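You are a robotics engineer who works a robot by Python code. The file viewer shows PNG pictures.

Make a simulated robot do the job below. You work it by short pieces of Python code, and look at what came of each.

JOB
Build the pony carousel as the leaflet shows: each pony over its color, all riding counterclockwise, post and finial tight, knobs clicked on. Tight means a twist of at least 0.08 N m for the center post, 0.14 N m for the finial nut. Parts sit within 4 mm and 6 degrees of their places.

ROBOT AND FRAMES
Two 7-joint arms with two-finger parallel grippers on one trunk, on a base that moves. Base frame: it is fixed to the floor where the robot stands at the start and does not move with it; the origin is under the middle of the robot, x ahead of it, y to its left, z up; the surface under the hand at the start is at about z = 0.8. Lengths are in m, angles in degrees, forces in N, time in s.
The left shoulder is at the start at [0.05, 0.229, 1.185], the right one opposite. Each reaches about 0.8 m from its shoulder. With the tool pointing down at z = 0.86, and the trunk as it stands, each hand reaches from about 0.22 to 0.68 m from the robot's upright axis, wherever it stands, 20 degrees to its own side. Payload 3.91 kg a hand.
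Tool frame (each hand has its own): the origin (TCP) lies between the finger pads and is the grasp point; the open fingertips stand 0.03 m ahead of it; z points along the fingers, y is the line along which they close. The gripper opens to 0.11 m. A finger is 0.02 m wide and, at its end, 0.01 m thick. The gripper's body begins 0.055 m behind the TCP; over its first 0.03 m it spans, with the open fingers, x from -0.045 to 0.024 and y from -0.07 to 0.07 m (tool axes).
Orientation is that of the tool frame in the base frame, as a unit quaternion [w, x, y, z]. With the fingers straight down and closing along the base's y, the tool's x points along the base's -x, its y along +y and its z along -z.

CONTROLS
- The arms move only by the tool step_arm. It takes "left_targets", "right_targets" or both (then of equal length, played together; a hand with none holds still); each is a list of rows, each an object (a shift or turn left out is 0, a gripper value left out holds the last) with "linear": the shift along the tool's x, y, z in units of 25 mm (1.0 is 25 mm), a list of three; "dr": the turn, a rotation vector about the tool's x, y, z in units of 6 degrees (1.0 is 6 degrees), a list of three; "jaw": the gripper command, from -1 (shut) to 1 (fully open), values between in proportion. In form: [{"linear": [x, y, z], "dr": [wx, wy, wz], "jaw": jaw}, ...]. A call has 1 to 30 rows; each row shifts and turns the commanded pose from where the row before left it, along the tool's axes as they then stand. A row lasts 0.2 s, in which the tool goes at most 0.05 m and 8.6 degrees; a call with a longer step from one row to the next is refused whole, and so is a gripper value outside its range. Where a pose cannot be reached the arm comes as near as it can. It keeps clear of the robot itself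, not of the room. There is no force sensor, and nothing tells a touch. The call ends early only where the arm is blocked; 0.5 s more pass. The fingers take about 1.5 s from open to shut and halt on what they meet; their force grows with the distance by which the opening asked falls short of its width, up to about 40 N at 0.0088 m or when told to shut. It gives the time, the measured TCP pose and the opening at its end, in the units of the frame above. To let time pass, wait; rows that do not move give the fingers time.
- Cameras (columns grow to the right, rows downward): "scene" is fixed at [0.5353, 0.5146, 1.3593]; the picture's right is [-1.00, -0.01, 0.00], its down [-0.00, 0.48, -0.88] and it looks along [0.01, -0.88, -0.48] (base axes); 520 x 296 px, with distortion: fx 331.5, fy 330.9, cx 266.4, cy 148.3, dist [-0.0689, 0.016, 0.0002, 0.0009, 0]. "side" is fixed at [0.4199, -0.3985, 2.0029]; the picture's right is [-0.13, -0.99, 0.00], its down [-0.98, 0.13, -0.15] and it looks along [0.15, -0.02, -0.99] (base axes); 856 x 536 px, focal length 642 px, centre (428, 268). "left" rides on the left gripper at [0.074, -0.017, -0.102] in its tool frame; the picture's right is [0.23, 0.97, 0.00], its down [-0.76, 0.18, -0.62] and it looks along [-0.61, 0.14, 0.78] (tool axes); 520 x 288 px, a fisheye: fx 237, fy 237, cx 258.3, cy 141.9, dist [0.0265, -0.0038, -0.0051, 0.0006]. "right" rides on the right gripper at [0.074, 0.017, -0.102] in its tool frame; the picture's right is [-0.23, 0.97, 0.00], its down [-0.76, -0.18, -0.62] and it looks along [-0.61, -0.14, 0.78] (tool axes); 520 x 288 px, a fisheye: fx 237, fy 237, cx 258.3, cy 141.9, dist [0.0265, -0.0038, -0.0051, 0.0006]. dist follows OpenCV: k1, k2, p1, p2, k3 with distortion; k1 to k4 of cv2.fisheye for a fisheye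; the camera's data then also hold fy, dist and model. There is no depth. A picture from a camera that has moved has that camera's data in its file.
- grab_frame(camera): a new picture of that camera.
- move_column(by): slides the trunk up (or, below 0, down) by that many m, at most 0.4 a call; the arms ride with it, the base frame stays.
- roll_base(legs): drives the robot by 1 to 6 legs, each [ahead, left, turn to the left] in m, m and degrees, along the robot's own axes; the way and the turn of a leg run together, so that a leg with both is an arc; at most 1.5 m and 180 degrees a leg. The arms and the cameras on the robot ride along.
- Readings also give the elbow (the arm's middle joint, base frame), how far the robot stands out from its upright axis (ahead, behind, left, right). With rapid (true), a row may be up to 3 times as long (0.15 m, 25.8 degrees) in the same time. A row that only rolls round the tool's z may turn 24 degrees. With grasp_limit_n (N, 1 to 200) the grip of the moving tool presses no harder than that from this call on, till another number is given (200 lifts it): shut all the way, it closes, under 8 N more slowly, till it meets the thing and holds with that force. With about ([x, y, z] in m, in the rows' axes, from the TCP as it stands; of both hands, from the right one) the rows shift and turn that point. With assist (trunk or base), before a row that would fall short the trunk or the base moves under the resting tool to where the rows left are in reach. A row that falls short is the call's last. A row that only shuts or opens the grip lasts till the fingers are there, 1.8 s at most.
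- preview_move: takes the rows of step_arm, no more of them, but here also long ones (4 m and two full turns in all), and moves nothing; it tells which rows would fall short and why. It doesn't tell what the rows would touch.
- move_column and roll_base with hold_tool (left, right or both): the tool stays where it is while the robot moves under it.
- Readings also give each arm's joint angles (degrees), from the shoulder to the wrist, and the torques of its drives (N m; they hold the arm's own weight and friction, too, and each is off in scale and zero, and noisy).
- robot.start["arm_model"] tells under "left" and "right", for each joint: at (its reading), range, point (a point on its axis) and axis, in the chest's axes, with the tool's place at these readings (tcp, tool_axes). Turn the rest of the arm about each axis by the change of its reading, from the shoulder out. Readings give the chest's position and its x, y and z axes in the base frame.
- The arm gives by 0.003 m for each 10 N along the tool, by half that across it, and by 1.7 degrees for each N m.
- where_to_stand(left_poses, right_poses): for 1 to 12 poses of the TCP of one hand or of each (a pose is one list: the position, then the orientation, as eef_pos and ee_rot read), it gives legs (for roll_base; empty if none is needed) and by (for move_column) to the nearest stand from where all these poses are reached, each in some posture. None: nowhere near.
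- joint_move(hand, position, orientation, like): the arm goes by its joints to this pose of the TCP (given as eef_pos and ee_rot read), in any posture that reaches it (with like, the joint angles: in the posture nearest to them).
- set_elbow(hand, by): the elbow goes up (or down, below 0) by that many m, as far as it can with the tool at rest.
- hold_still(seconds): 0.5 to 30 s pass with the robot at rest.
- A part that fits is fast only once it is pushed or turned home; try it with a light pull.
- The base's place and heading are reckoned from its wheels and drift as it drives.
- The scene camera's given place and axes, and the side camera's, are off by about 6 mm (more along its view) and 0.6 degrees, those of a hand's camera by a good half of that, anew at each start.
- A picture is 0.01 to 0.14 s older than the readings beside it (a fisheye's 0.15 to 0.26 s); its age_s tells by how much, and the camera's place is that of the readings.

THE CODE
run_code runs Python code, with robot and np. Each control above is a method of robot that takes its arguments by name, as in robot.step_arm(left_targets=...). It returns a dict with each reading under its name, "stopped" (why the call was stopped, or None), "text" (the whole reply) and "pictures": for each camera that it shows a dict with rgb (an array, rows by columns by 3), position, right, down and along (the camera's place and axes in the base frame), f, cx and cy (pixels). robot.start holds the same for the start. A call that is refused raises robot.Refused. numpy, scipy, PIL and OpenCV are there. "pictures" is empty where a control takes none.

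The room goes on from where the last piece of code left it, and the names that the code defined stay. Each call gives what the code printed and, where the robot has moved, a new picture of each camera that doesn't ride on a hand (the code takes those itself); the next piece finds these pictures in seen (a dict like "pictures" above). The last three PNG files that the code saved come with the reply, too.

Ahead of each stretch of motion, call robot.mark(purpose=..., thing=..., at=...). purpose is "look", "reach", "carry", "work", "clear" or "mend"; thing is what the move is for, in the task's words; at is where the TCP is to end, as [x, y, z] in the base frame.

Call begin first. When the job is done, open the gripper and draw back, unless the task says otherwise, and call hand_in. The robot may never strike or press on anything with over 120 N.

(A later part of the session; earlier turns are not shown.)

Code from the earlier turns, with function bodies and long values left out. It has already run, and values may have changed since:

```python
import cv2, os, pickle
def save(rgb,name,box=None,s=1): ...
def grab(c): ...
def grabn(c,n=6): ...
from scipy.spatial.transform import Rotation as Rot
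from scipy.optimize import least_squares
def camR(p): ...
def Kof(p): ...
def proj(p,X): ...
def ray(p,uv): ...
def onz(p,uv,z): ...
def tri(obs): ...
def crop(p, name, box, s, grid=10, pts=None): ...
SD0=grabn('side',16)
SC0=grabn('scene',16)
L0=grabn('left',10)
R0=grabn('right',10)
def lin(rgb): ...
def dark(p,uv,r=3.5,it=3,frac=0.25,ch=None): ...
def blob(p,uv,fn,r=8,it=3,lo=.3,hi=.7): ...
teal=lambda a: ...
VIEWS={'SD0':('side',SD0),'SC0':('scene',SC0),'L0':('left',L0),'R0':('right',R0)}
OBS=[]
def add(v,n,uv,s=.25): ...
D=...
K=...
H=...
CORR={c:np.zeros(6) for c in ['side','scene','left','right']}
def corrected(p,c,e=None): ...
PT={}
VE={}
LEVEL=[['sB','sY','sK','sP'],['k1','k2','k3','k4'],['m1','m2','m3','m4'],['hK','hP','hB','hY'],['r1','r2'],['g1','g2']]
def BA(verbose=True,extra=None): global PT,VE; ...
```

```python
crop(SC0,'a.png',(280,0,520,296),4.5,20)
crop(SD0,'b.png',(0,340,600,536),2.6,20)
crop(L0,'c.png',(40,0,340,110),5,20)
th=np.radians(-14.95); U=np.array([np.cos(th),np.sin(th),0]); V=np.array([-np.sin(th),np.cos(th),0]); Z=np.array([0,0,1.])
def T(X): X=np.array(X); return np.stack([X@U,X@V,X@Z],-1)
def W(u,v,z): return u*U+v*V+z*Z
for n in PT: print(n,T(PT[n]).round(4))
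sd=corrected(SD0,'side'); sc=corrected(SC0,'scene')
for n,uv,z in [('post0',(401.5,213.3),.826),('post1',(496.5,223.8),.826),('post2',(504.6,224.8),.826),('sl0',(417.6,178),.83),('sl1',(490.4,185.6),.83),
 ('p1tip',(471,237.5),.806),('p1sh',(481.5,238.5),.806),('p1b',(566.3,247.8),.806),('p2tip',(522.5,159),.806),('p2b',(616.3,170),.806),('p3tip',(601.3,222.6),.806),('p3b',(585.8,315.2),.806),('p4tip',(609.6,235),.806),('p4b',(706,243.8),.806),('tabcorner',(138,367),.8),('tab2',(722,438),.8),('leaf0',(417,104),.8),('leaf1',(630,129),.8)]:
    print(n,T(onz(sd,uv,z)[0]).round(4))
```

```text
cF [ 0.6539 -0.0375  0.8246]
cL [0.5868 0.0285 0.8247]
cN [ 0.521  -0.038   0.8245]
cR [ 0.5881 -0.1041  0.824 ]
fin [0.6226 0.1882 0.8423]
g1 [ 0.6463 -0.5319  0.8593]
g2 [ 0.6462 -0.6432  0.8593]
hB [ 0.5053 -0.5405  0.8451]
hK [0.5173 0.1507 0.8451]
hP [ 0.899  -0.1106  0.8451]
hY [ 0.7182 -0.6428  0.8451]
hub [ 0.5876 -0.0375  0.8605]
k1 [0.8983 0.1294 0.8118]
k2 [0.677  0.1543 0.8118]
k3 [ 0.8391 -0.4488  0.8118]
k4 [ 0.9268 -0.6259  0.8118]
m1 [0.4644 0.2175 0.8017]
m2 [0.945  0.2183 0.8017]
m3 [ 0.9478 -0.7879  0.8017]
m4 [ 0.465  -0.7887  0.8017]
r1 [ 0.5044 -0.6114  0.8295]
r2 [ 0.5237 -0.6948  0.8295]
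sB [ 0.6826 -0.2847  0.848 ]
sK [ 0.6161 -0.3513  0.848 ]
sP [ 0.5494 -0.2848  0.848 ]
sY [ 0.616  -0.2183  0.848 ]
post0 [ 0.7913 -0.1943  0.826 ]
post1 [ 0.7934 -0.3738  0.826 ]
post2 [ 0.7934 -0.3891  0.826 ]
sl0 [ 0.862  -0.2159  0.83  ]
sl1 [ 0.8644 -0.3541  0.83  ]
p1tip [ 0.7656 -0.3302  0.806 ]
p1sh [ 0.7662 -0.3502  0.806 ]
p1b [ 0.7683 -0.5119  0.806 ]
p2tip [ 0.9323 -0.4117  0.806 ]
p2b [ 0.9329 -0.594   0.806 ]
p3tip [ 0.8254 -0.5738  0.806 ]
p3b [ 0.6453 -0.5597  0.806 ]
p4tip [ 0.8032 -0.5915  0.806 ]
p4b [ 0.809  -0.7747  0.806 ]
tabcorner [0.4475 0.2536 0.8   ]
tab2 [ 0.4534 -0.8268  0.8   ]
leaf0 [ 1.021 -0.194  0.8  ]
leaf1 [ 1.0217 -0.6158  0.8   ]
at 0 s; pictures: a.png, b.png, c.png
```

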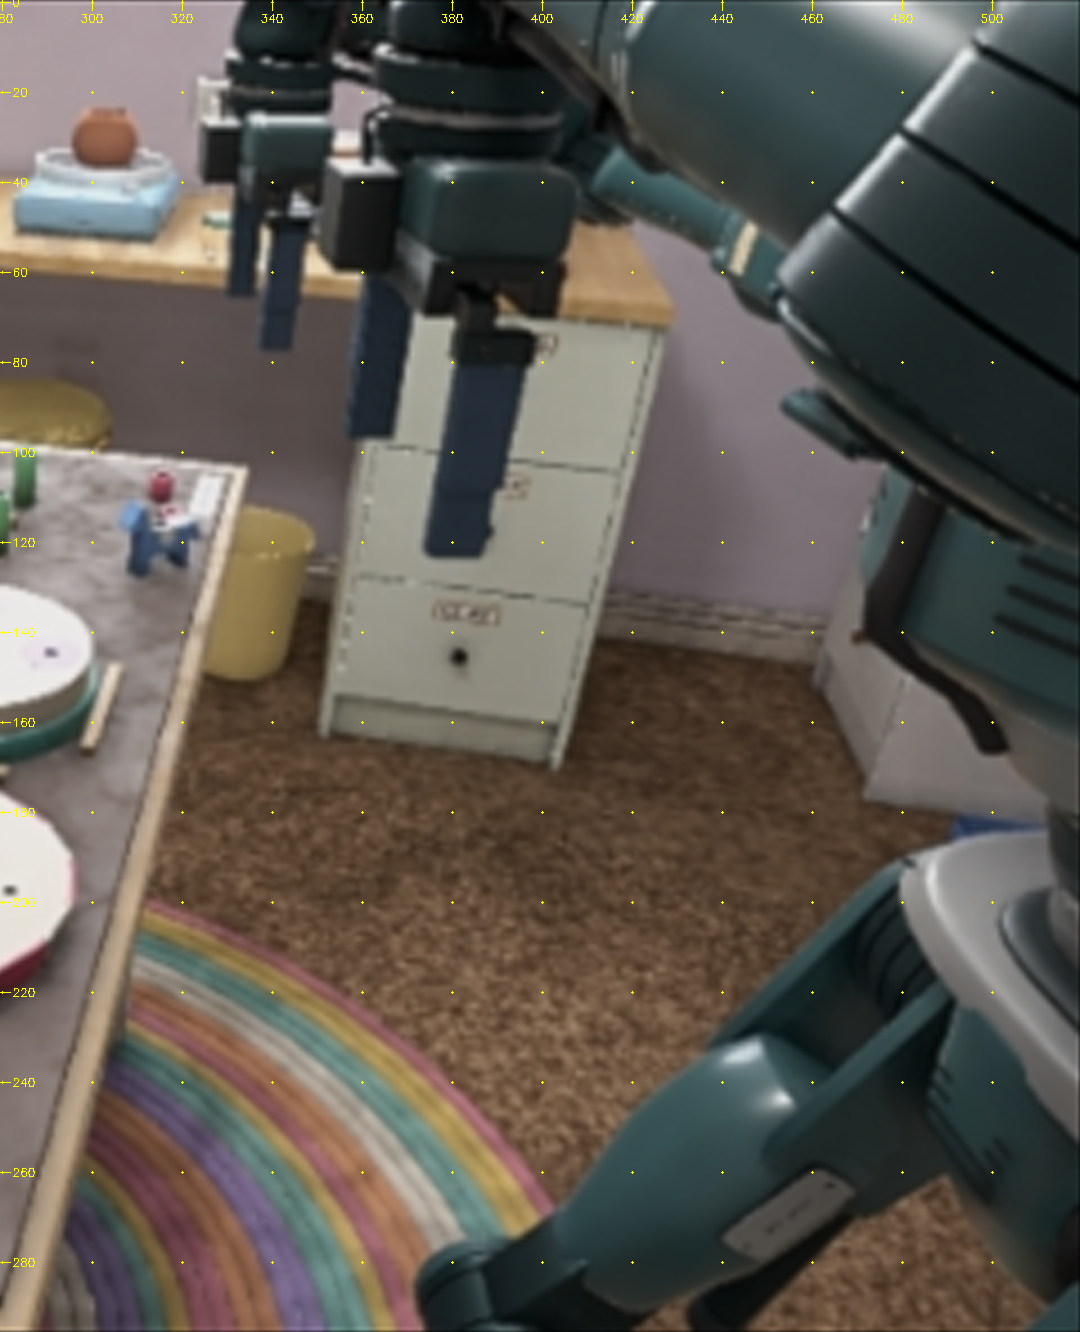

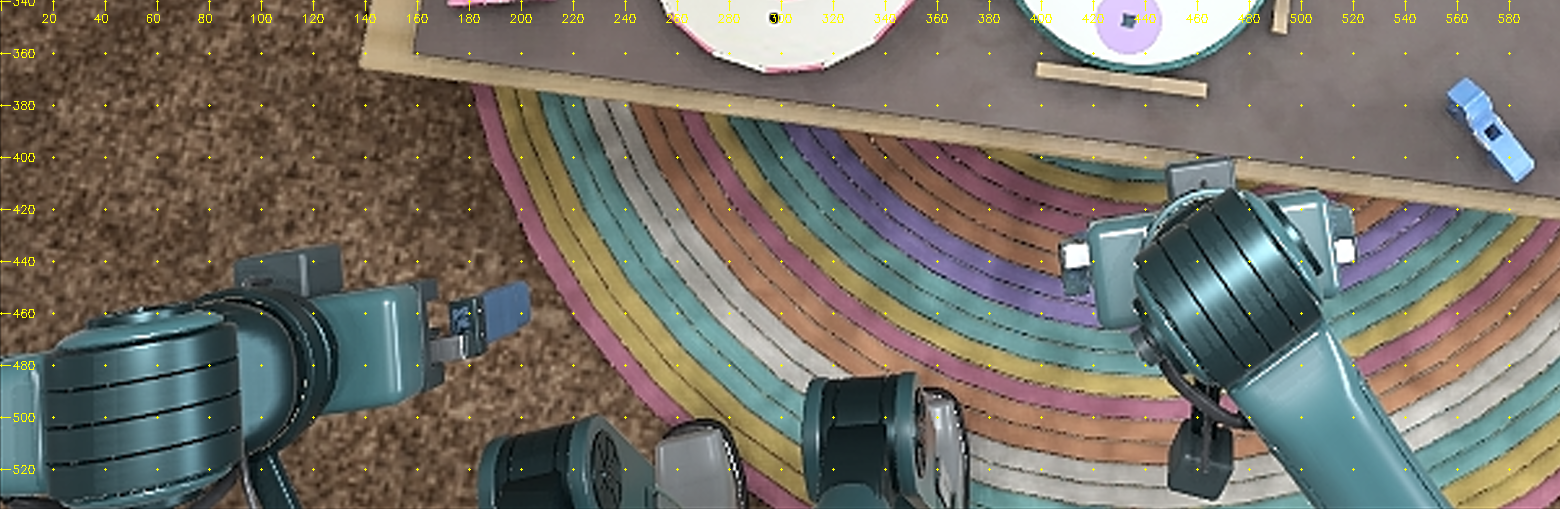

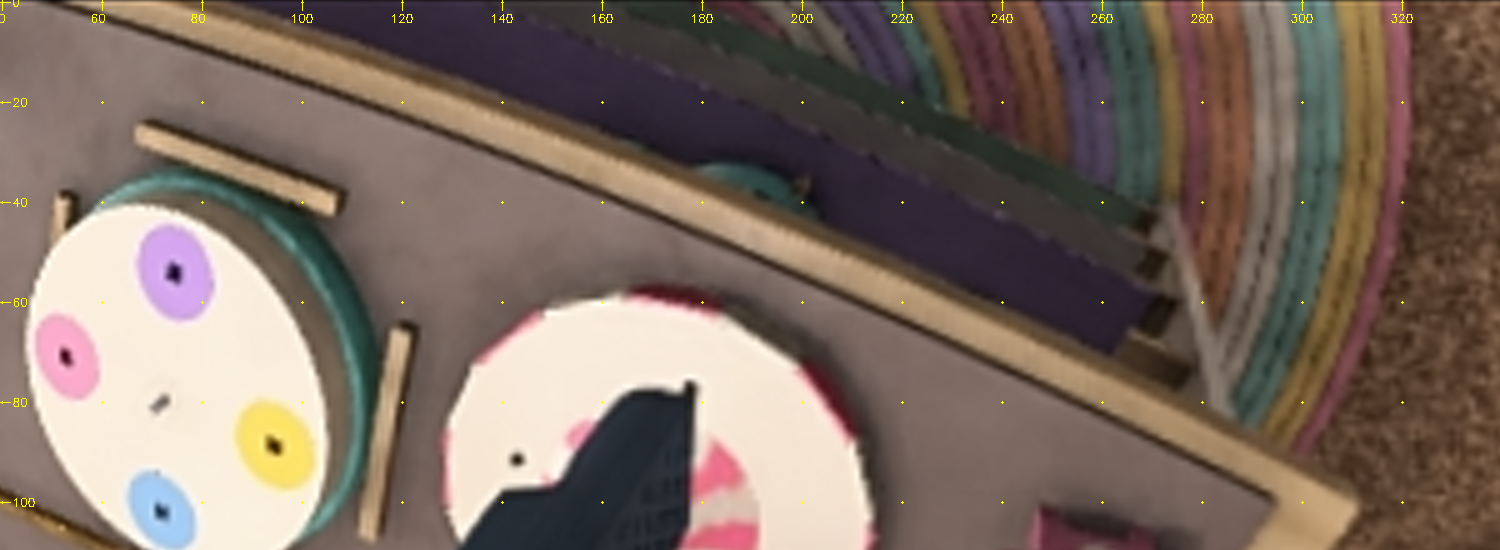

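```python
l0=corrected(L0,'left'); r0=corrected(R0,'right')
print('knee R',tri([(sd,(322,485)),(sc,(372,284))]))
for z in (.2,.3,.4,.5): print(z,onz(sd,[(210,500),(335,484),(270,502),(360,488)],z).round(3))
print('shelf foot',T(onz(l0,(273.5,41),0)), T(onz(r0,(163,17),0)),T(onz(r0,(372,25),0)))
print(T(tri([(l0,(273.5,41)),(r0,(372,25))])[0]), T(tri([(l0,(286,82)),(r0,(407,46))])[0]))
for z in (0.05,.2,.4,.6): print(z,T(onz(l0,[(240,27),(240,38),(200,12)],z)).round(3))
crop(R0,'a.png',(110,0,420,60),5,20)
AM=robot.start['arm_model']
def fk(h,q,full=False):
    m=AM[h]; R=np.eye(3); t=np.zeros(3); ax=[];pt=[]
    for i in range(7):
        a=np.array(m['axis'][i]);a=a/np.linalg.norm(a); p=np.array(m['point'][i]); ax.append(R@a); pt.append(R@p+t)
        Ri=Rot.from_rotvec(a*np.radians(q[i]-m['at'][i])).as_matrix(); t=R@(p-Ri@p)+t; R=R@Ri
    P_=R@np.array(m['tcp'])+t; Rt=R@np.array(m['tool_axes']).T
    return (P_,Rt,np.array(pt),np.array(ax)) if full else (P_,Rt)
for h in AM:
    print(fk(h,AM[h]['at'])); P_,Rt,pt,ax=fk(h,[0,0,0,0,0,0,0],True); print(P_.round(3),Rt.round(2),pt.round(3),ax.round(2))
```

```text
knee R (array([ 0.20656129, -0.13643343,  0.52383305]), [array([ 0.38, -2.6 ]), array([1.88, 0.13])])
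0.2 [[ 0.155  0.226  0.2  ]
 [ 0.151 -0.112  0.2  ]
 [ 0.128  0.066  0.2  ]
 [ 0.131 -0.178  0.2  ]]
0.3 [[ 0.17   0.191  0.3  ]
 [ 0.166 -0.128  0.3  ]
 [ 0.144  0.041  0.3  ]
 [ 0.147 -0.19   0.3  ]]
0.4 [[ 0.185  0.156  0.4  ]
 [ 0.181 -0.144  0.4  ]
 [ 0.161  0.015  0.4  ]
 [ 0.163 -0.202  0.4  ]]
0.5 [[ 0.2    0.122  0.5  ]
 [ 0.196 -0.16   0.5  ]
 [ 0.177 -0.011  0.5  ]
 [ 0.179 -0.215  0.5  ]]
shelf foot [[0.52439732 0.24852013 0.        ]] [[ 0.52873979 -0.81765559  0.        ]] [[0.52141118 0.2768326  0.        ]]
[0.50889875 0.23365128 0.08595995] [0.56187481 0.31384423 0.33422841]
0.05 [[ 0.528  0.054  0.05 ]
 [ 0.581  0.08   0.05 ]
 [ 0.543 -0.163  0.05 ]]
0.2 [[ 0.498  0.05   0.2  ]
 [ 0.544  0.073  0.2  ]
 [ 0.51  -0.14   0.2  ]]
0.4 [[ 0.457  0.046  0.4  ]
 [ 0.494  0.064  0.4  ]
 [ 0.467 -0.11   0.4  ]]
0.6 [[ 0.416  0.041  0.6  ]
 [ 0.445  0.055  0.6  ]
 [ 0.424 -0.079  0.6  ]]
(array([ 0.3513, -0.0286, -0.0151]), array([[-1.e+00, -6.e-04, -2.e-04],
       [-6.e-04,  1.e+00,  0.e+00],
       [ 2.e-04,  0.e+00, -1.e+00]]))
[ 0.05   0.229 -0.8  ] [[-1.  0. -0.]
 [ 0.  1. -0.]
 [ 0. -0. -1.]] [[ 0.05   0.165  0.   ]
 [ 0.05   0.229  0.   ]
 [ 0.05   0.229 -0.093]
 [ 0.07   0.229 -0.31 ]
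 [ 0.05   0.229 -0.406]
 [ 0.05   0.229 -0.61 ]
 [ 0.05   0.229 -0.665]] [[ 0. -1.  0.]
 [ 1.  0.  0.]
 [-0.  0.  1.]
 [-0. -1.  0.]
 [-0.  0.  1.]
 [-0. -1.  0.]
 [ 0.  0.  1.]]
(array([ 0.3323, -0.431 , -0.0643]), array([[-1.e+00,  2.e-04,  1.e-04],
       [ 2.e-04,  1.e+00,  1.e-04],
       [-1.e-04,  1.e-04, -1.e+00]]))
[ 0.05  -0.229 -0.8  ] [[-1. -0.  0.]
 [-0.  1.  0.]
 [-0.  0. -1.]] [[ 0.05  -0.165  0.   ]
 [ 0.05  -0.229  0.   ]
 [ 0.05  -0.229 -0.093]
 [ 0.07  -0.229 -0.31 ]
 [ 0.05  -0.229 -0.406]
 [ 0.05  -0.229 -0.61 ]
 [ 0.05  -0.229 -0.665]] [[ 0. -1.  0.]
 [-1.  0. -0.]
 [ 0. -0. -1.]
 [ 0. -1.  0.]
 [ 0. -0. -1.]
 [ 0. -1.  0.]
 [ 0.  0. -1.]]
at 0 s; pictures: a.png
```

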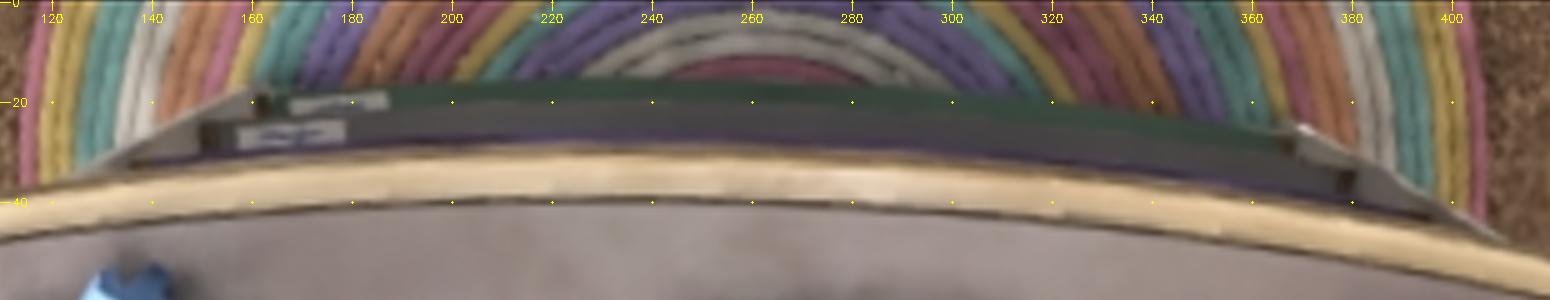

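```python
def q2R(q): return Rot.from_quat([q[1],q[2],q[3],q[0]]).as_matrix()
def R2q(R): q=Rot.from_matrix(R).as_quat(); return [q[3],q[0],q[1],q[2]]
def meas(r,h): return np.array(r[h+'_eef_pos']),q2R(r[h+'_ee_rot'])
def Rz(d): return Rot.from_rotvec([0,0,np.radians(d)]).as_matrix()
LAST=robot.start
def drive(u,v,hd):
    global LAST
    x,y,h0=LAST['robot x, y, heading']; tgt=W(u,v,0); dh=hd+np.degrees(th)-h0
    d=Rz(-h0-dh/2)@(tgt-np.array([x,y,0])); d=d/np.sinc(np.radians(dh)/2/np.pi)
    print('leg',d[:2],dh)
    LAST=robot.roll_base(legs=[[float(d[0]),float(d[1]),float(dh)]]); print(LAST['text']); return LAST
pickle.dump((SD0,SC0,L0,R0),open('start.pkl','wb'))
robot.mark(purpose='reach',thing='center post',at=[float(x) for x in W(.792,-.26,.845)])
r=drive(.21,-.285,0)
L1=grabn('left',5);R1=grabn('right',5)
crop(L1,'a.png',(0,0,520,200),3,20);crop(R1,'b.png',(0,0,520,200),3,20)
```

```text
leg [ 0.17392829 -0.3090603 ] -14.95
time: 3.5
left_eef_pos: [0.4627, -0.4461, 1.17]
left_ee_rot: [0.0, 0.121, 0.993, 0.0]
left_finger_gap: 0.1099
left_joint angles: [112.7, 10.6, -81.9, 97.2, -66.0, 98.7, -89.9]
left_joint torques: [10.93, 1.89, 6.18, -2.05, -0.01, -0.16, 0.04]
left_elbow: [0.5174, -0.158, 1.3033]
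right_eef_pos: [0.3479, -0.8335, 1.1218]
right_ee_rot: [0.0, 0.121, 0.993, 0.0]
right_finger_gap: 0.1103
right_joint angles: [52.6, 86.8, -26.6, 113.2, -81.1, 114.6, -152.7]
right_joint torques: [6.71, 7.13, 6.83, -0.21, 0.03, 0.04, 0.03]
right_elbow: [0.0768, -0.8774, 1.1835]
trunk travel left (down, up): [-0.405, 0.098]
robot x, y, heading: [0.1307, -0.3363, -13.9]
stands out: [0.406, 0.295, 0.319, 0.598]
chest position: [0.1292, -0.3338, 1.1856]
chest axes: [[0.9706, -0.2407, 0.0002], [0.2407, 0.9706, -0.0003], [-0.0001, 0.0003, 1.0]]
at 3 s; pictures: scene, side, a.png, b.png
```

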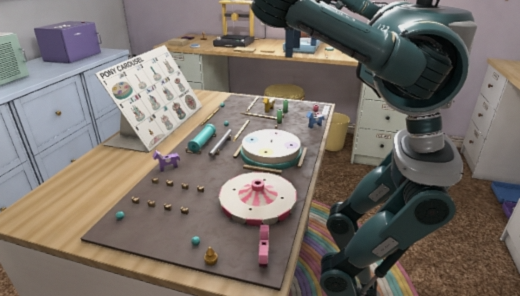

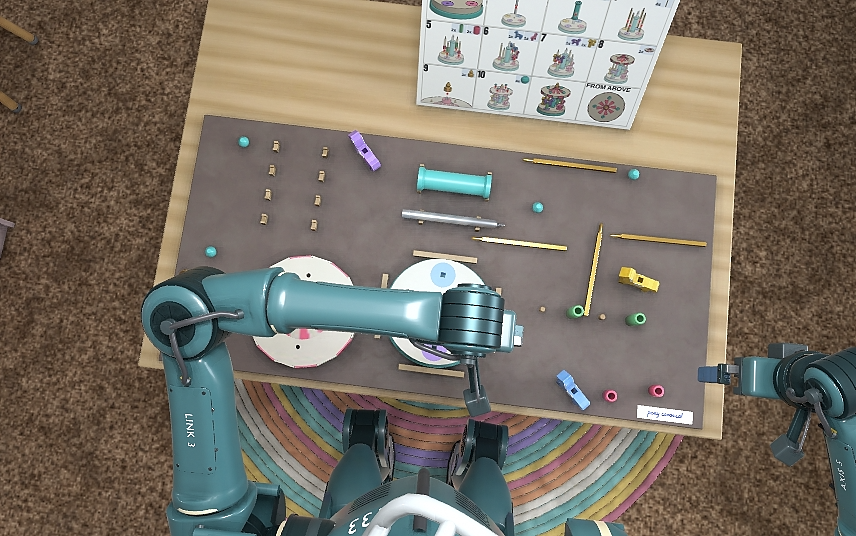

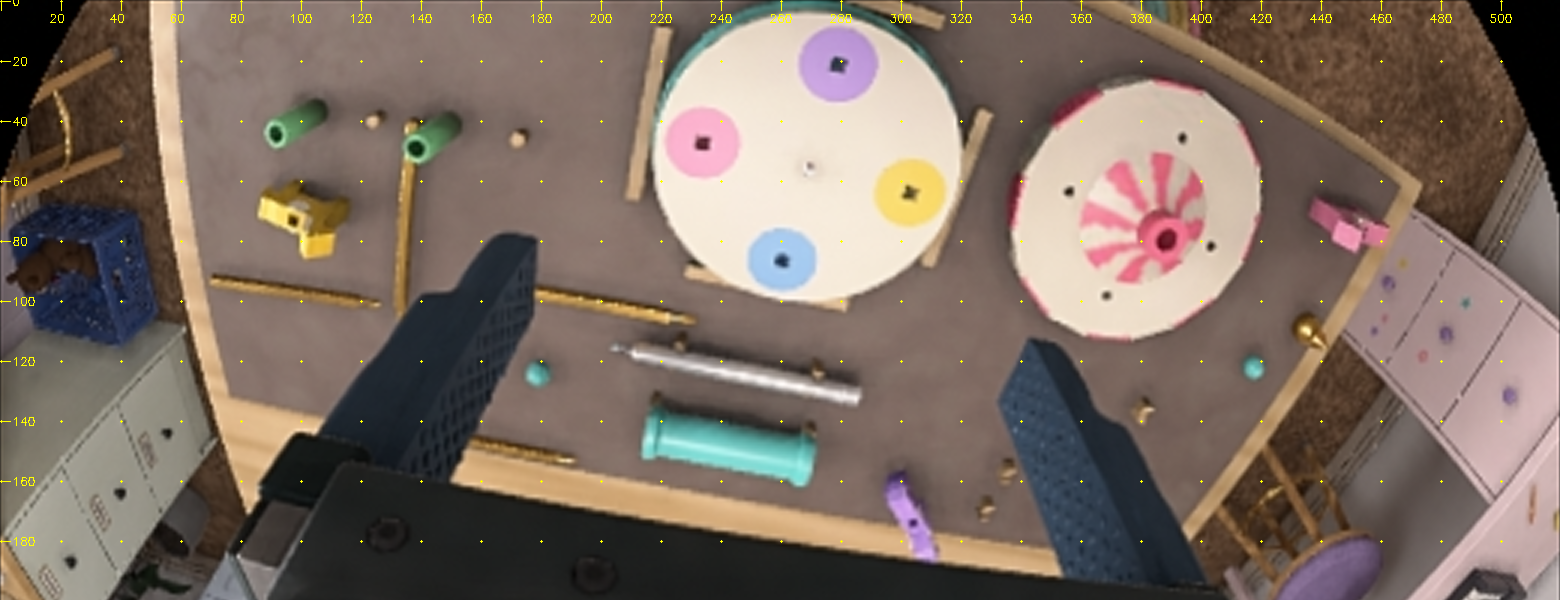

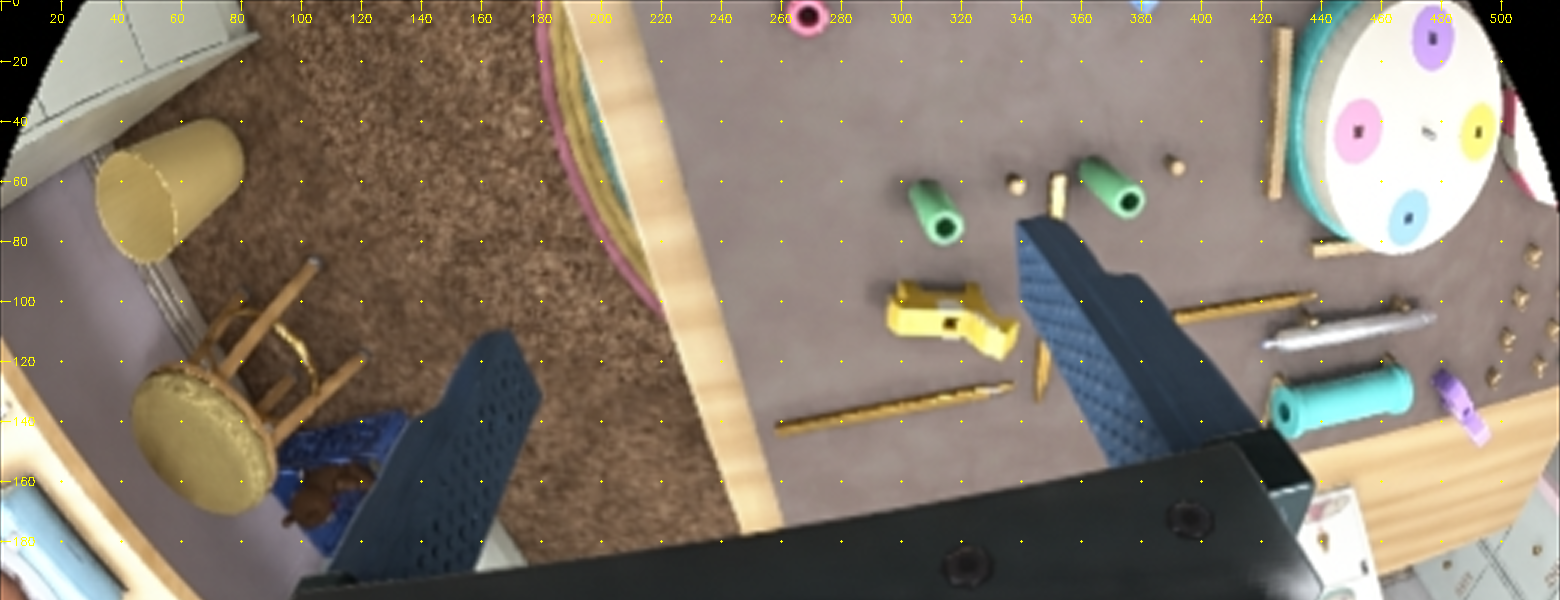

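```python
OBS[:]=[o for o in OBS if o[1]!='fin']; PT.pop('fin',None)
STAND={0:np.zeros(3),1:np.zeros(3)}; CUR=1; VS={'L0':0,'R0':0}
PIV=W(.616,-.285,0)
def Dm(d):
    R=Rot.from_rotvec([0,0,d[2]]).as_matrix(); return R,PIV-R@PIV+np.array([d[0],d[1],0])
def world_cam(p,x,d=None,e=None):
    q=corrected(p,x,e)
    if d is not None:
        R,t=Dm(d); q['position']=R@q['position']+t
        for k in('right','down','along'): q[k]=R@q[k]
    return q
def cam(v):
    c,p=VIEWS[v]
    return world_cam(p,CORR[c],STAND[VS[v]] if v in VS else None,VE.get(v))
def newview(v,c,n=5):
    VIEWS[v]=(c,grabn(c,n))
    if c in('left','right'): VS[v]=CUR
    return VIEWS[v][1]
def BA(verbose=1,extra=None,show=None):
    global PT,VE
    names=sorted({o[1] for o in OBS}); cams=list(CORR); used={o[0] for o in OBS}; hv=[v for v in VIEWS if v in VS and v in used]; st=[s for s in STAND if s]
    X0=[]
    for n in names:
        ob=[(cam(v),uv) for v,m,uv,s in OBS if m==n]
        X0.append(PT[n] if n in PT else (tri(ob)[0] if len(ob)>1 else onz(ob[0][0],ob[0][1],.82)[0]))
    x0=np.r_[np.concatenate([CORR[c] for c in cams]),np.concatenate([VE.get(v,np.zeros(6)) for v in hv]),np.concatenate([STAND[s] for s in st]),np.ravel(X0)]
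    byv={v:([names.index(o[1]) for o in OBS if o[0]==v],np.array([o[2] for o in OBS if o[0]==v]),np.array([o[3] for o in OBS if o[0]==v])) for v in VIEWS if v in used}
    n0=24+6*len(hv); n1=n0+3*len(st); cache={}
    def res(x,det=False):
        C=dict(zip(cams,x[:24].reshape(4,6))); E=dict(zip(hv,x[24:n0].reshape(-1,6))); S=dict(zip(st,x[n0:n1].reshape(-1,3))); S[0]=np.zeros(3); X=x[n1:].reshape(-1,3); r=[];dd={}
        for v,(i,uv,s) in byv.items():
            c,p=VIEWS[v]; d=S[VS[v]] if v in VS else None
            key=C[c].tobytes()+(d.tobytes()+E[v].tobytes() if v in VS else b'')+X[i].tobytes()
            if key not in cache.setdefault(v,{}):
                if len(cache[v])>400: cache[v].clear()
                cache[v][key]=proj(world_cam(p,C[c],d,E.get(v)),X[i])-uv
            e=cache[v][key]; r.append((e/s[:,None]).ravel()); dd[v]=(i,e)
        if det: return dd
        for c in cams:
            k=1 if c in('side','scene') else .55
            r.append(C[c]/(k*np.array([.004,.004,.007,.007,.007,.007])))
        for v in hv: r.append(E[v]/np.array([.0004]*3+[.0012]*3))
        for s in st: r.append(S[s]/np.array([.02,.02,.03]))
        for g in LEVEL:
            z=X[[names.index(n) for n in g if n in names],2]
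            if len(z)>1: r.append((z-z.mean())/.0002)
        if extra: r.append(extra(dict(zip(names,X)),C))
        return np.concatenate(r)
    s=least_squares(res,x0,x_scale=.001,loss='soft_l1',f_scale=2,max_nfev=25)
    x=s.x
    for c,y in zip(cams,x[:24].reshape(4,6)): CORR[c]=y
    VE.update(dict(zip(hv,x[24:n0].reshape(-1,6)))); STAND.update(dict(zip(st,x[n0:n1].reshape(-1,3)))); PT.update(dict(zip(names,x[n1:].reshape(-1,3))))
    cov=np.linalg.pinv(s.jac.T@s.jac); sd=np.sqrt(np.diag(cov))
    if verbose:
        print('cost',round(s.cost,1),len(s.fun)-len(x),'stand',CUR,(STAND[CUR][:2]*1e3).round(1),np.degrees(STAND[CUR][2]).round(2))
        for j,c in enumerate(cams): print(c,(CORR[c][:3]*1e3).round(1),np.degrees(CORR[c][3:]).round(2),'+-',(sd[6*j:6*j+3]*1e3).round(1),np.degrees(sd[6*j+3:6*j+6]).round(2))
        for v,(i,e) in list(res(x,True).items())[-6:]:
            print(v,'rms',np.sqrt((e**2).mean()).round(2),[(names[k],ee.round(1).tolist()) for k,ee in zip(i,e) if np.abs(ee).max()>.7], ((VE[v][:3]*1e3).round(1),np.degrees(VE[v][3:]).round(2)) if v in VE else '')
        for j,n in enumerate(names):
            if verbose>1 or (show and n in show): print(n,T(PT[n]).round(4),(sd[n1+3*j:n1+3*j+3]*1e3).round(1))
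VIEWS['L1']=('left',L1);VIEWS['R1']=('right',R1);VS['L1']=1;VS['R1']=1
for v,dd in {'L1':{'sP':(279,21.5),'sK':(234,47.5),'sY':(303,64),'sB':(260.3,86.5),'cN':(393.8,45.8),'cR':(356,63.5),'cL':(403.3,81.6),'cF':(368.5,98.3)},'R1':{'sP':(477,12.5),'sK':(452.3,43.6),'sY':(492.3,43.8),'sB':(469,72.3)}}.items():
    for n,uv in dd.items(): add(v,n,dark(VIEWS[v][1],uv,4.5 if (n[0]=='s' and v=='L1') else 3.6),.2)
for n,uv in {'k3':(179,124.3),'k2':(417.5,122.3)}.items(): add('L1',n,blob(L1,uv,teal,6.5),.3)
for v,dd in {'L1':{'g1':(138.5,49),'g2':(91.7,44),'hY':(97.5,73),'hP':(304,174),'hub':(388.5,79.5)},'R1':{'g1':(376,66.8),'g2':(314.7,75.5),'hY':(316.5,107.3),'r2':(269,5.3)}}.items():
    for n,uv in dd.items(): add(v,n,uv,.4)
BA(1,show=['sB','sY','sK','sP','m1','k3'])
crop(L1,'a.png',(190,90,310,175),12,10);crop(R1,'b.png',(380,85,500,160),12,10)
```

```text
cost 19.6 133 stand 1 [ 2.3 -3.9] -0.12
side [ 2.8 -2.2  2.1] [ 0.06 -0.03  0.11] +- [2.8 3.3 4.2] [0.17 0.13 0.14]
scene [ 1.6 -0.  -6.1] [-0.62  0.35 -0.42] +- [2.8 2.6 4.3] [0.09 0.14 0.14]
left [-0.7 -0.9 -3.8] [ 0.04 -0.06  0.25] +- [1.7 1.6 2.4] [0.14 0.11 0.12]
right [1.7 0.3 2.7] [-0.12  0.15 -0.04] +- [2.  1.7 2.5] [0.15 0.12 0.12]
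SD0 rms 0.09 [] 
SC0 rms 0.14 [] 
L0 rms 0.1 [] (array([-0.3, -0.1, -0.2]), array([-0.02,  0.08, -0.06]))
R0 rms 0.11 [] (array([ 0.3,  0.1, -0.1]), array([ 0.  , -0.05,  0.01]))
L1 rms 0.1 [] (array([ 0.2, -0. ,  0.2]), array([ 0.01, -0.08,  0.03]))
R1 rms 0.12 [] (array([-0.2,  0. ,  0.1]), array([0.01, 0.03, 0.01]))
k3 [ 0.8376 -0.4477  0.8119] [3.3 3.1 3.4]
m1 [0.4639 0.2184 0.8019] [2.4 2.4 3.5]
sB [ 0.6816 -0.2838  0.8479] [2.7 2.2 3.1]
sK [ 0.6152 -0.3502  0.848 ] [2.5 2.3 3.1]
sP [ 0.5487 -0.2838  0.848 ] [2.3 2.  3.1]
sY [ 0.6151 -0.2175  0.848 ] [2.5 2.  3.1]
at 3 s; pictures: a.png, b.png
```

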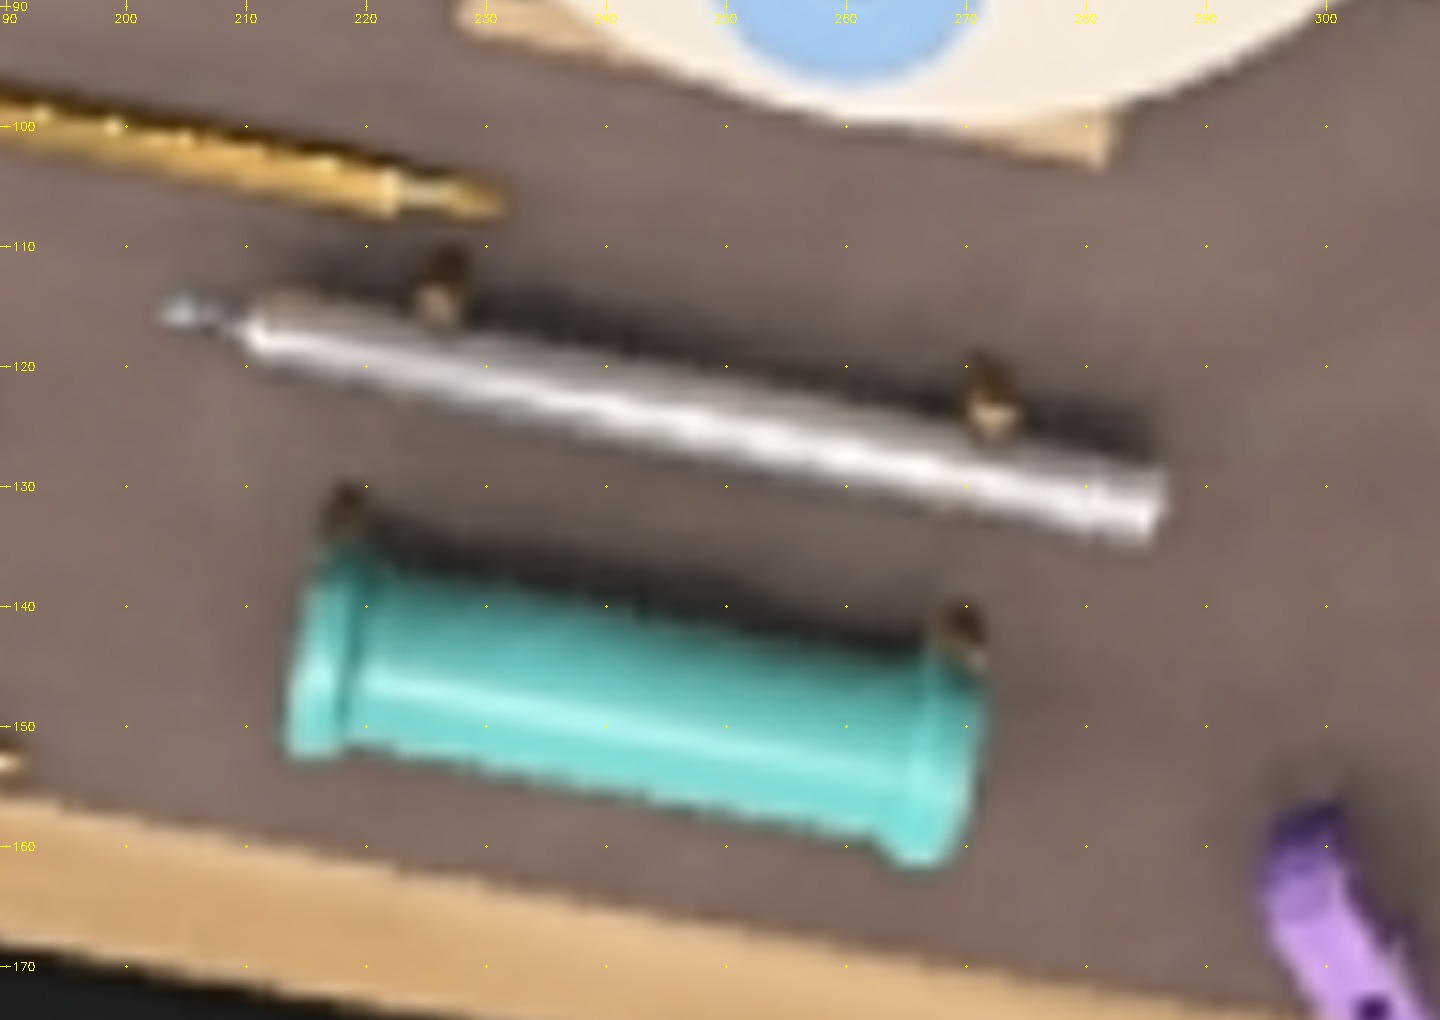

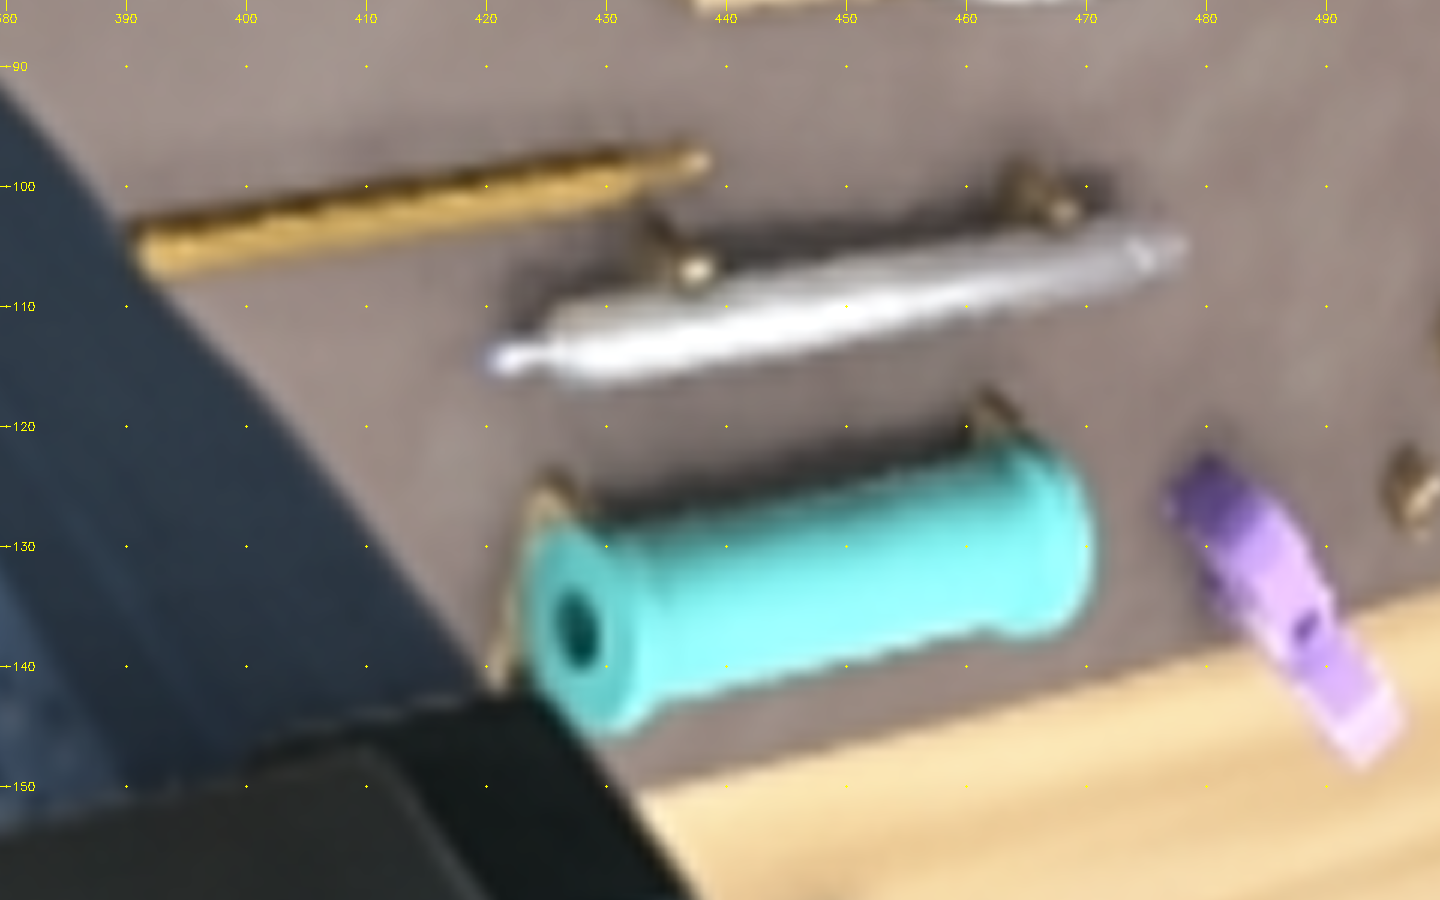

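```python
def tv(*a):
    X,e=tri([(cam(v),uv) for v,uv in a]); return T(X).round(4),[x.tolist() for x in e]
print('post tip',tv(('SD0',(504.6,224.8)),('L1',(202.8,115.3)),('R1',(420.8,114.6))))
print('post sh',tv(('SD0',(496.5,223.8)),('L1',(210.7,116.4)),('R1',(426,113.2))))
print('post bot',tv(('SD0',(401.5,213.3)),('L1',(286,131.5)),('SC0',(210.7,153.4)),('L0',(102.6,139.2))))
print('sleeve R',tv(('SD0',(490.4,185.6)),('R1',(427.6,137))))
print('sleeve L',tv(('SD0',(417.6,178)),('SC0',(193.3,146.2))))
print('p1tip',tv(('SD0',(471,237.5)),('L1',(232,106.6)),('R1',(438.8,97.7)),('R0',(253.3,166))))
NOM={'left':([0.074,-0.017,-0.102],),'right':([0.074,0.017,-0.102],)}
def toolcam(h):
    # nominal camera in the tool frame, from the start data
    p=robot.start['pictures'][h]; P_,R=meas(robot.start,h); q=dict(p); q['position']=R.T@(p['position']-P_)
    for k in('right','down','along'): q[k]=R.T@p[k]
    return q
TC={h:toolcam(h) for h in('left','right')}
for h,p,nm in(('left',L1,'a.png'),('right',R1,'b.png')):
    print(h,TC[h]['position'].round(4),camR(TC[h]).T.round(4))
    pts=[[x,y,z] for x in(.01,-.01) for y in(.055,-.055) for z in(.03,.02,.01,0)]
    crop(p,nm,(130,60,390,170),6,10,pts=proj(corrected(TC[h],h),pts))
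    print(proj(corrected(TC[h],h),pts[::4]).round(1),proj(TC[h],pts[::4]).round(1))
```

```text
post tip (array([ 0.7909, -0.3889,  0.8255]), [[0.4, 0.71], [0.62, 0.36], [-0.26, 0.29]])
post sh (array([ 0.7913, -0.3722,  0.8233]), [[-0.43, 0.69], [-0.01, 0.26], [-0.3, 0.36]])
post bot (array([ 0.7897, -0.1938,  0.8245]), [[0.21, 0.44], [0.03, -0.12], [-0.02, 0.31], [-0.22, 0.53]])
sleeve R (array([ 0.8622, -0.3524,  0.8289]), [[-0.43, 0.5], [-0.23, 0.43]])
sleeve L (array([ 0.8608, -0.215 ,  0.8296]), [[0.0, 0.02], [-0.01, -0.0]])
p1tip (array([ 0.7629, -0.3292,  0.8094]), [[0.12, 0.41], [-0.12, 0.11], [-0.12, 0.26], [0.36, -0.06]])
left [ 0.0733 -0.0192 -0.1032] [[ 0.2297  0.9733 -0.0014]
 [-0.761   0.1787 -0.6237]
 [-0.6067  0.1444  0.7817]]
[[342.4 111.7]
 [180.8  78.3]
 [331.4 134.2]
 [179.2 105.1]] [[343.2 109.9]
 [177.9  75. ]
 [331.8 133. ]
 [176.3 102.4]]
right [ 0.0741  0.0164 -0.1024] [[-0.2273  0.9738  0.0019]
 [-0.7626 -0.1768 -0.6222]
 [-0.6056 -0.1429  0.7828]]
[[341.5  74.4]
 [172.5 109.4]
 [342.8 102.4]
 [184.1 133. ]] [[343.2  76.6]
 [176.9 110.9]
 [344.4 104. ]
 [188.1 134.1]]
at 3 s; pictures: a.png, b.png
```

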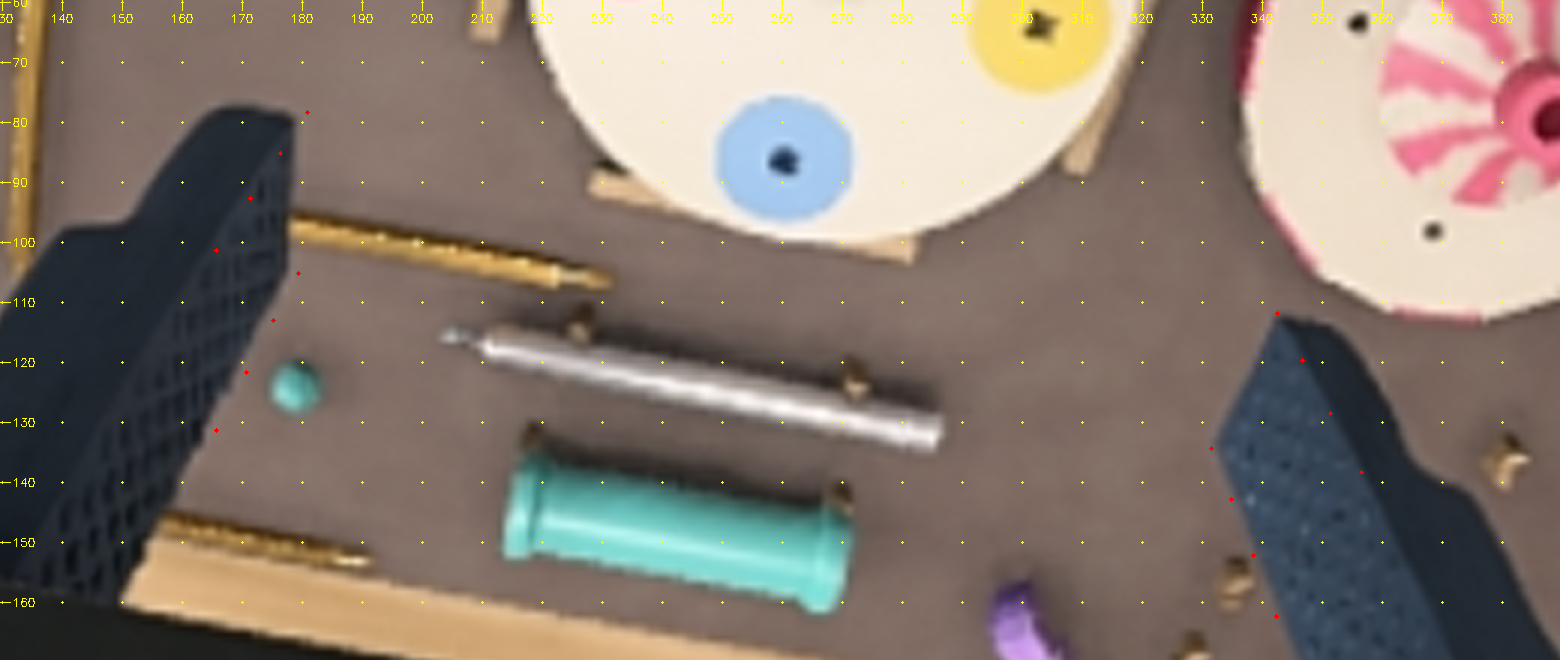

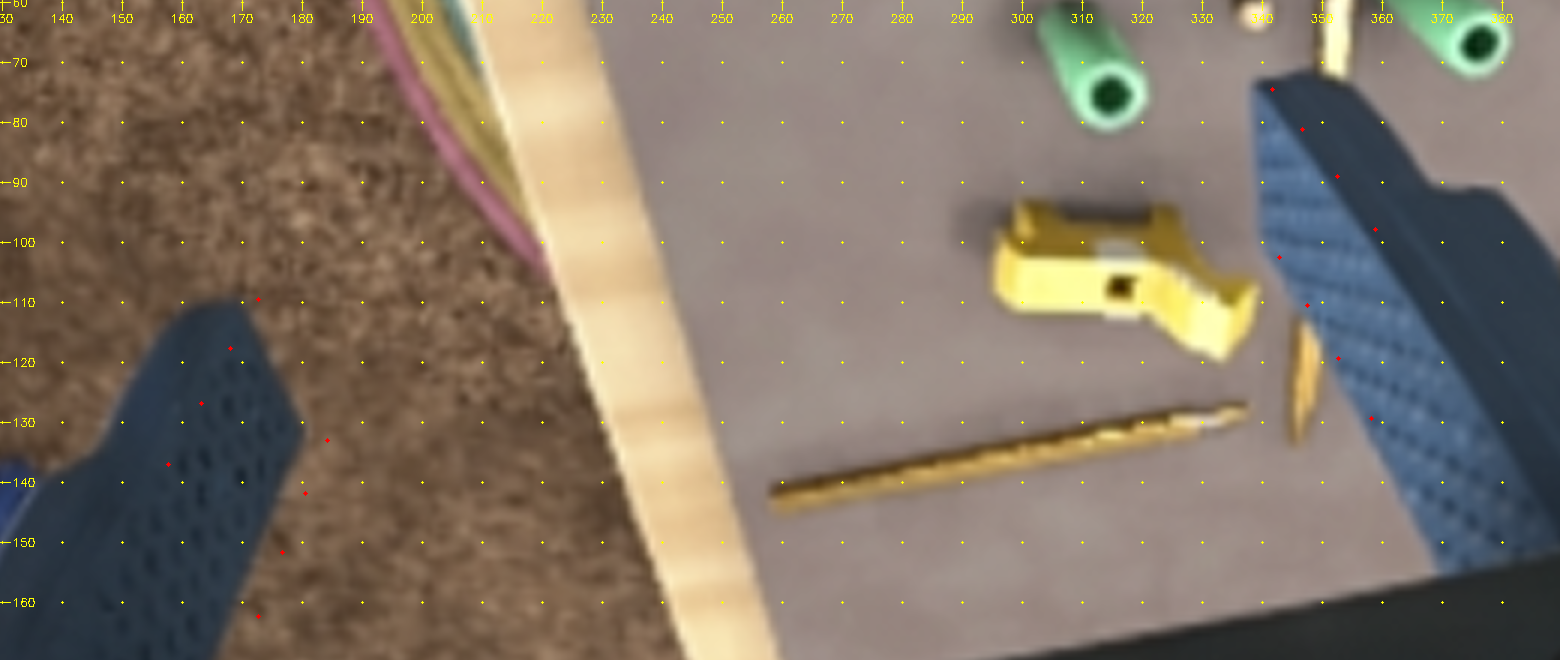

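```python
for rr,ps in((robot.start,{'left':L0,'right':R0}),(LAST,{'left':L1,'right':R1})):
    for h in('left','right'):
        P_,R=meas(rr,h); p=ps[h]
        print(h,(R.T@(p['position']-P_)).round(4),(R.T@camR(p)).T.round(4).tolist())
        C=np.array(rr['chest axes']).T; c=np.array(rr['chest position'])
        print('   chest-rel',(C.T@(P_-c)).round(4),(C.T@(p['position']-c)).round(4),fk(h,rr[h+'_joint angles'])[0].round(4))
print(LAST['left_ee_rot'],LAST['left_eef_pos'],LAST['left_joint angles'],LAST['robot x, y, heading'])
print(robot.start['pictures']['left']['position'],L0['position'],grab('left')['position'],L1['position'])
print(robot.preview_move(left_targets=[{'linear':[0,0,1]}]))
```

```text
left [ 0.0733 -0.0192 -0.1032] [[0.2297, 0.9733, -0.0014], [-0.761, 0.1787, -0.6237], [-0.6067, 0.1444, 0.7817]]
   chest-rel [ 0.352  -0.0276 -0.015 ] [ 0.2787 -0.0468  0.0882] [ 0.3512 -0.0287 -0.0151]
right [ 0.0741  0.0164 -0.1024] [[-0.2273, 0.9738, 0.0019], [-0.7626, -0.1768, -0.6222], [-0.6056, -0.1429, 0.7828]]
   chest-rel [ 0.3325 -0.4313 -0.0635] [ 0.2584 -0.4151  0.0389] [ 0.3324 -0.431  -0.0641]
left [ 0.0744 -0.0191 -0.1018] [[0.2266, 0.974, -0.0004], [-0.7627, 0.1772, -0.6221], [-0.6058, 0.1413, 0.783]]
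   chest-rel [ 0.3507 -0.0287 -0.0157] [ 0.2764 -0.0479  0.0861] [ 0.3512 -0.0287 -0.0151]
right [ 0.0751  0.0168 -0.1003] [[-0.2284, 0.9736, -0.0018], [-0.7607, -0.1796, -0.6238], [-0.6076, -0.1411, 0.7816]]
   chest-rel [ 0.3325 -0.4323 -0.064 ] [ 0.2574 -0.4157  0.0363] [ 0.3322 -0.4314 -0.0639]
[0.0, 0.121, 0.993, 0.0] [0.4627, -0.4461, 1.17] [112.7, 10.6, -81.9, 97.2, -66.0, 98.7, -89.9] [0.1307, -0.3363, -13.9]
[ 0.2783 -0.0467  1.2732] [ 0.2783 -0.0467  1.2732] [ 0.3859 -0.4468  1.2718] [ 0.3859 -0.4468  1.2718]
{'stopped': None, 'text': 'every row is in reach', 'every row is in reach': '', 'pictures': {}}
at 3 s; pictures: scene, side
```

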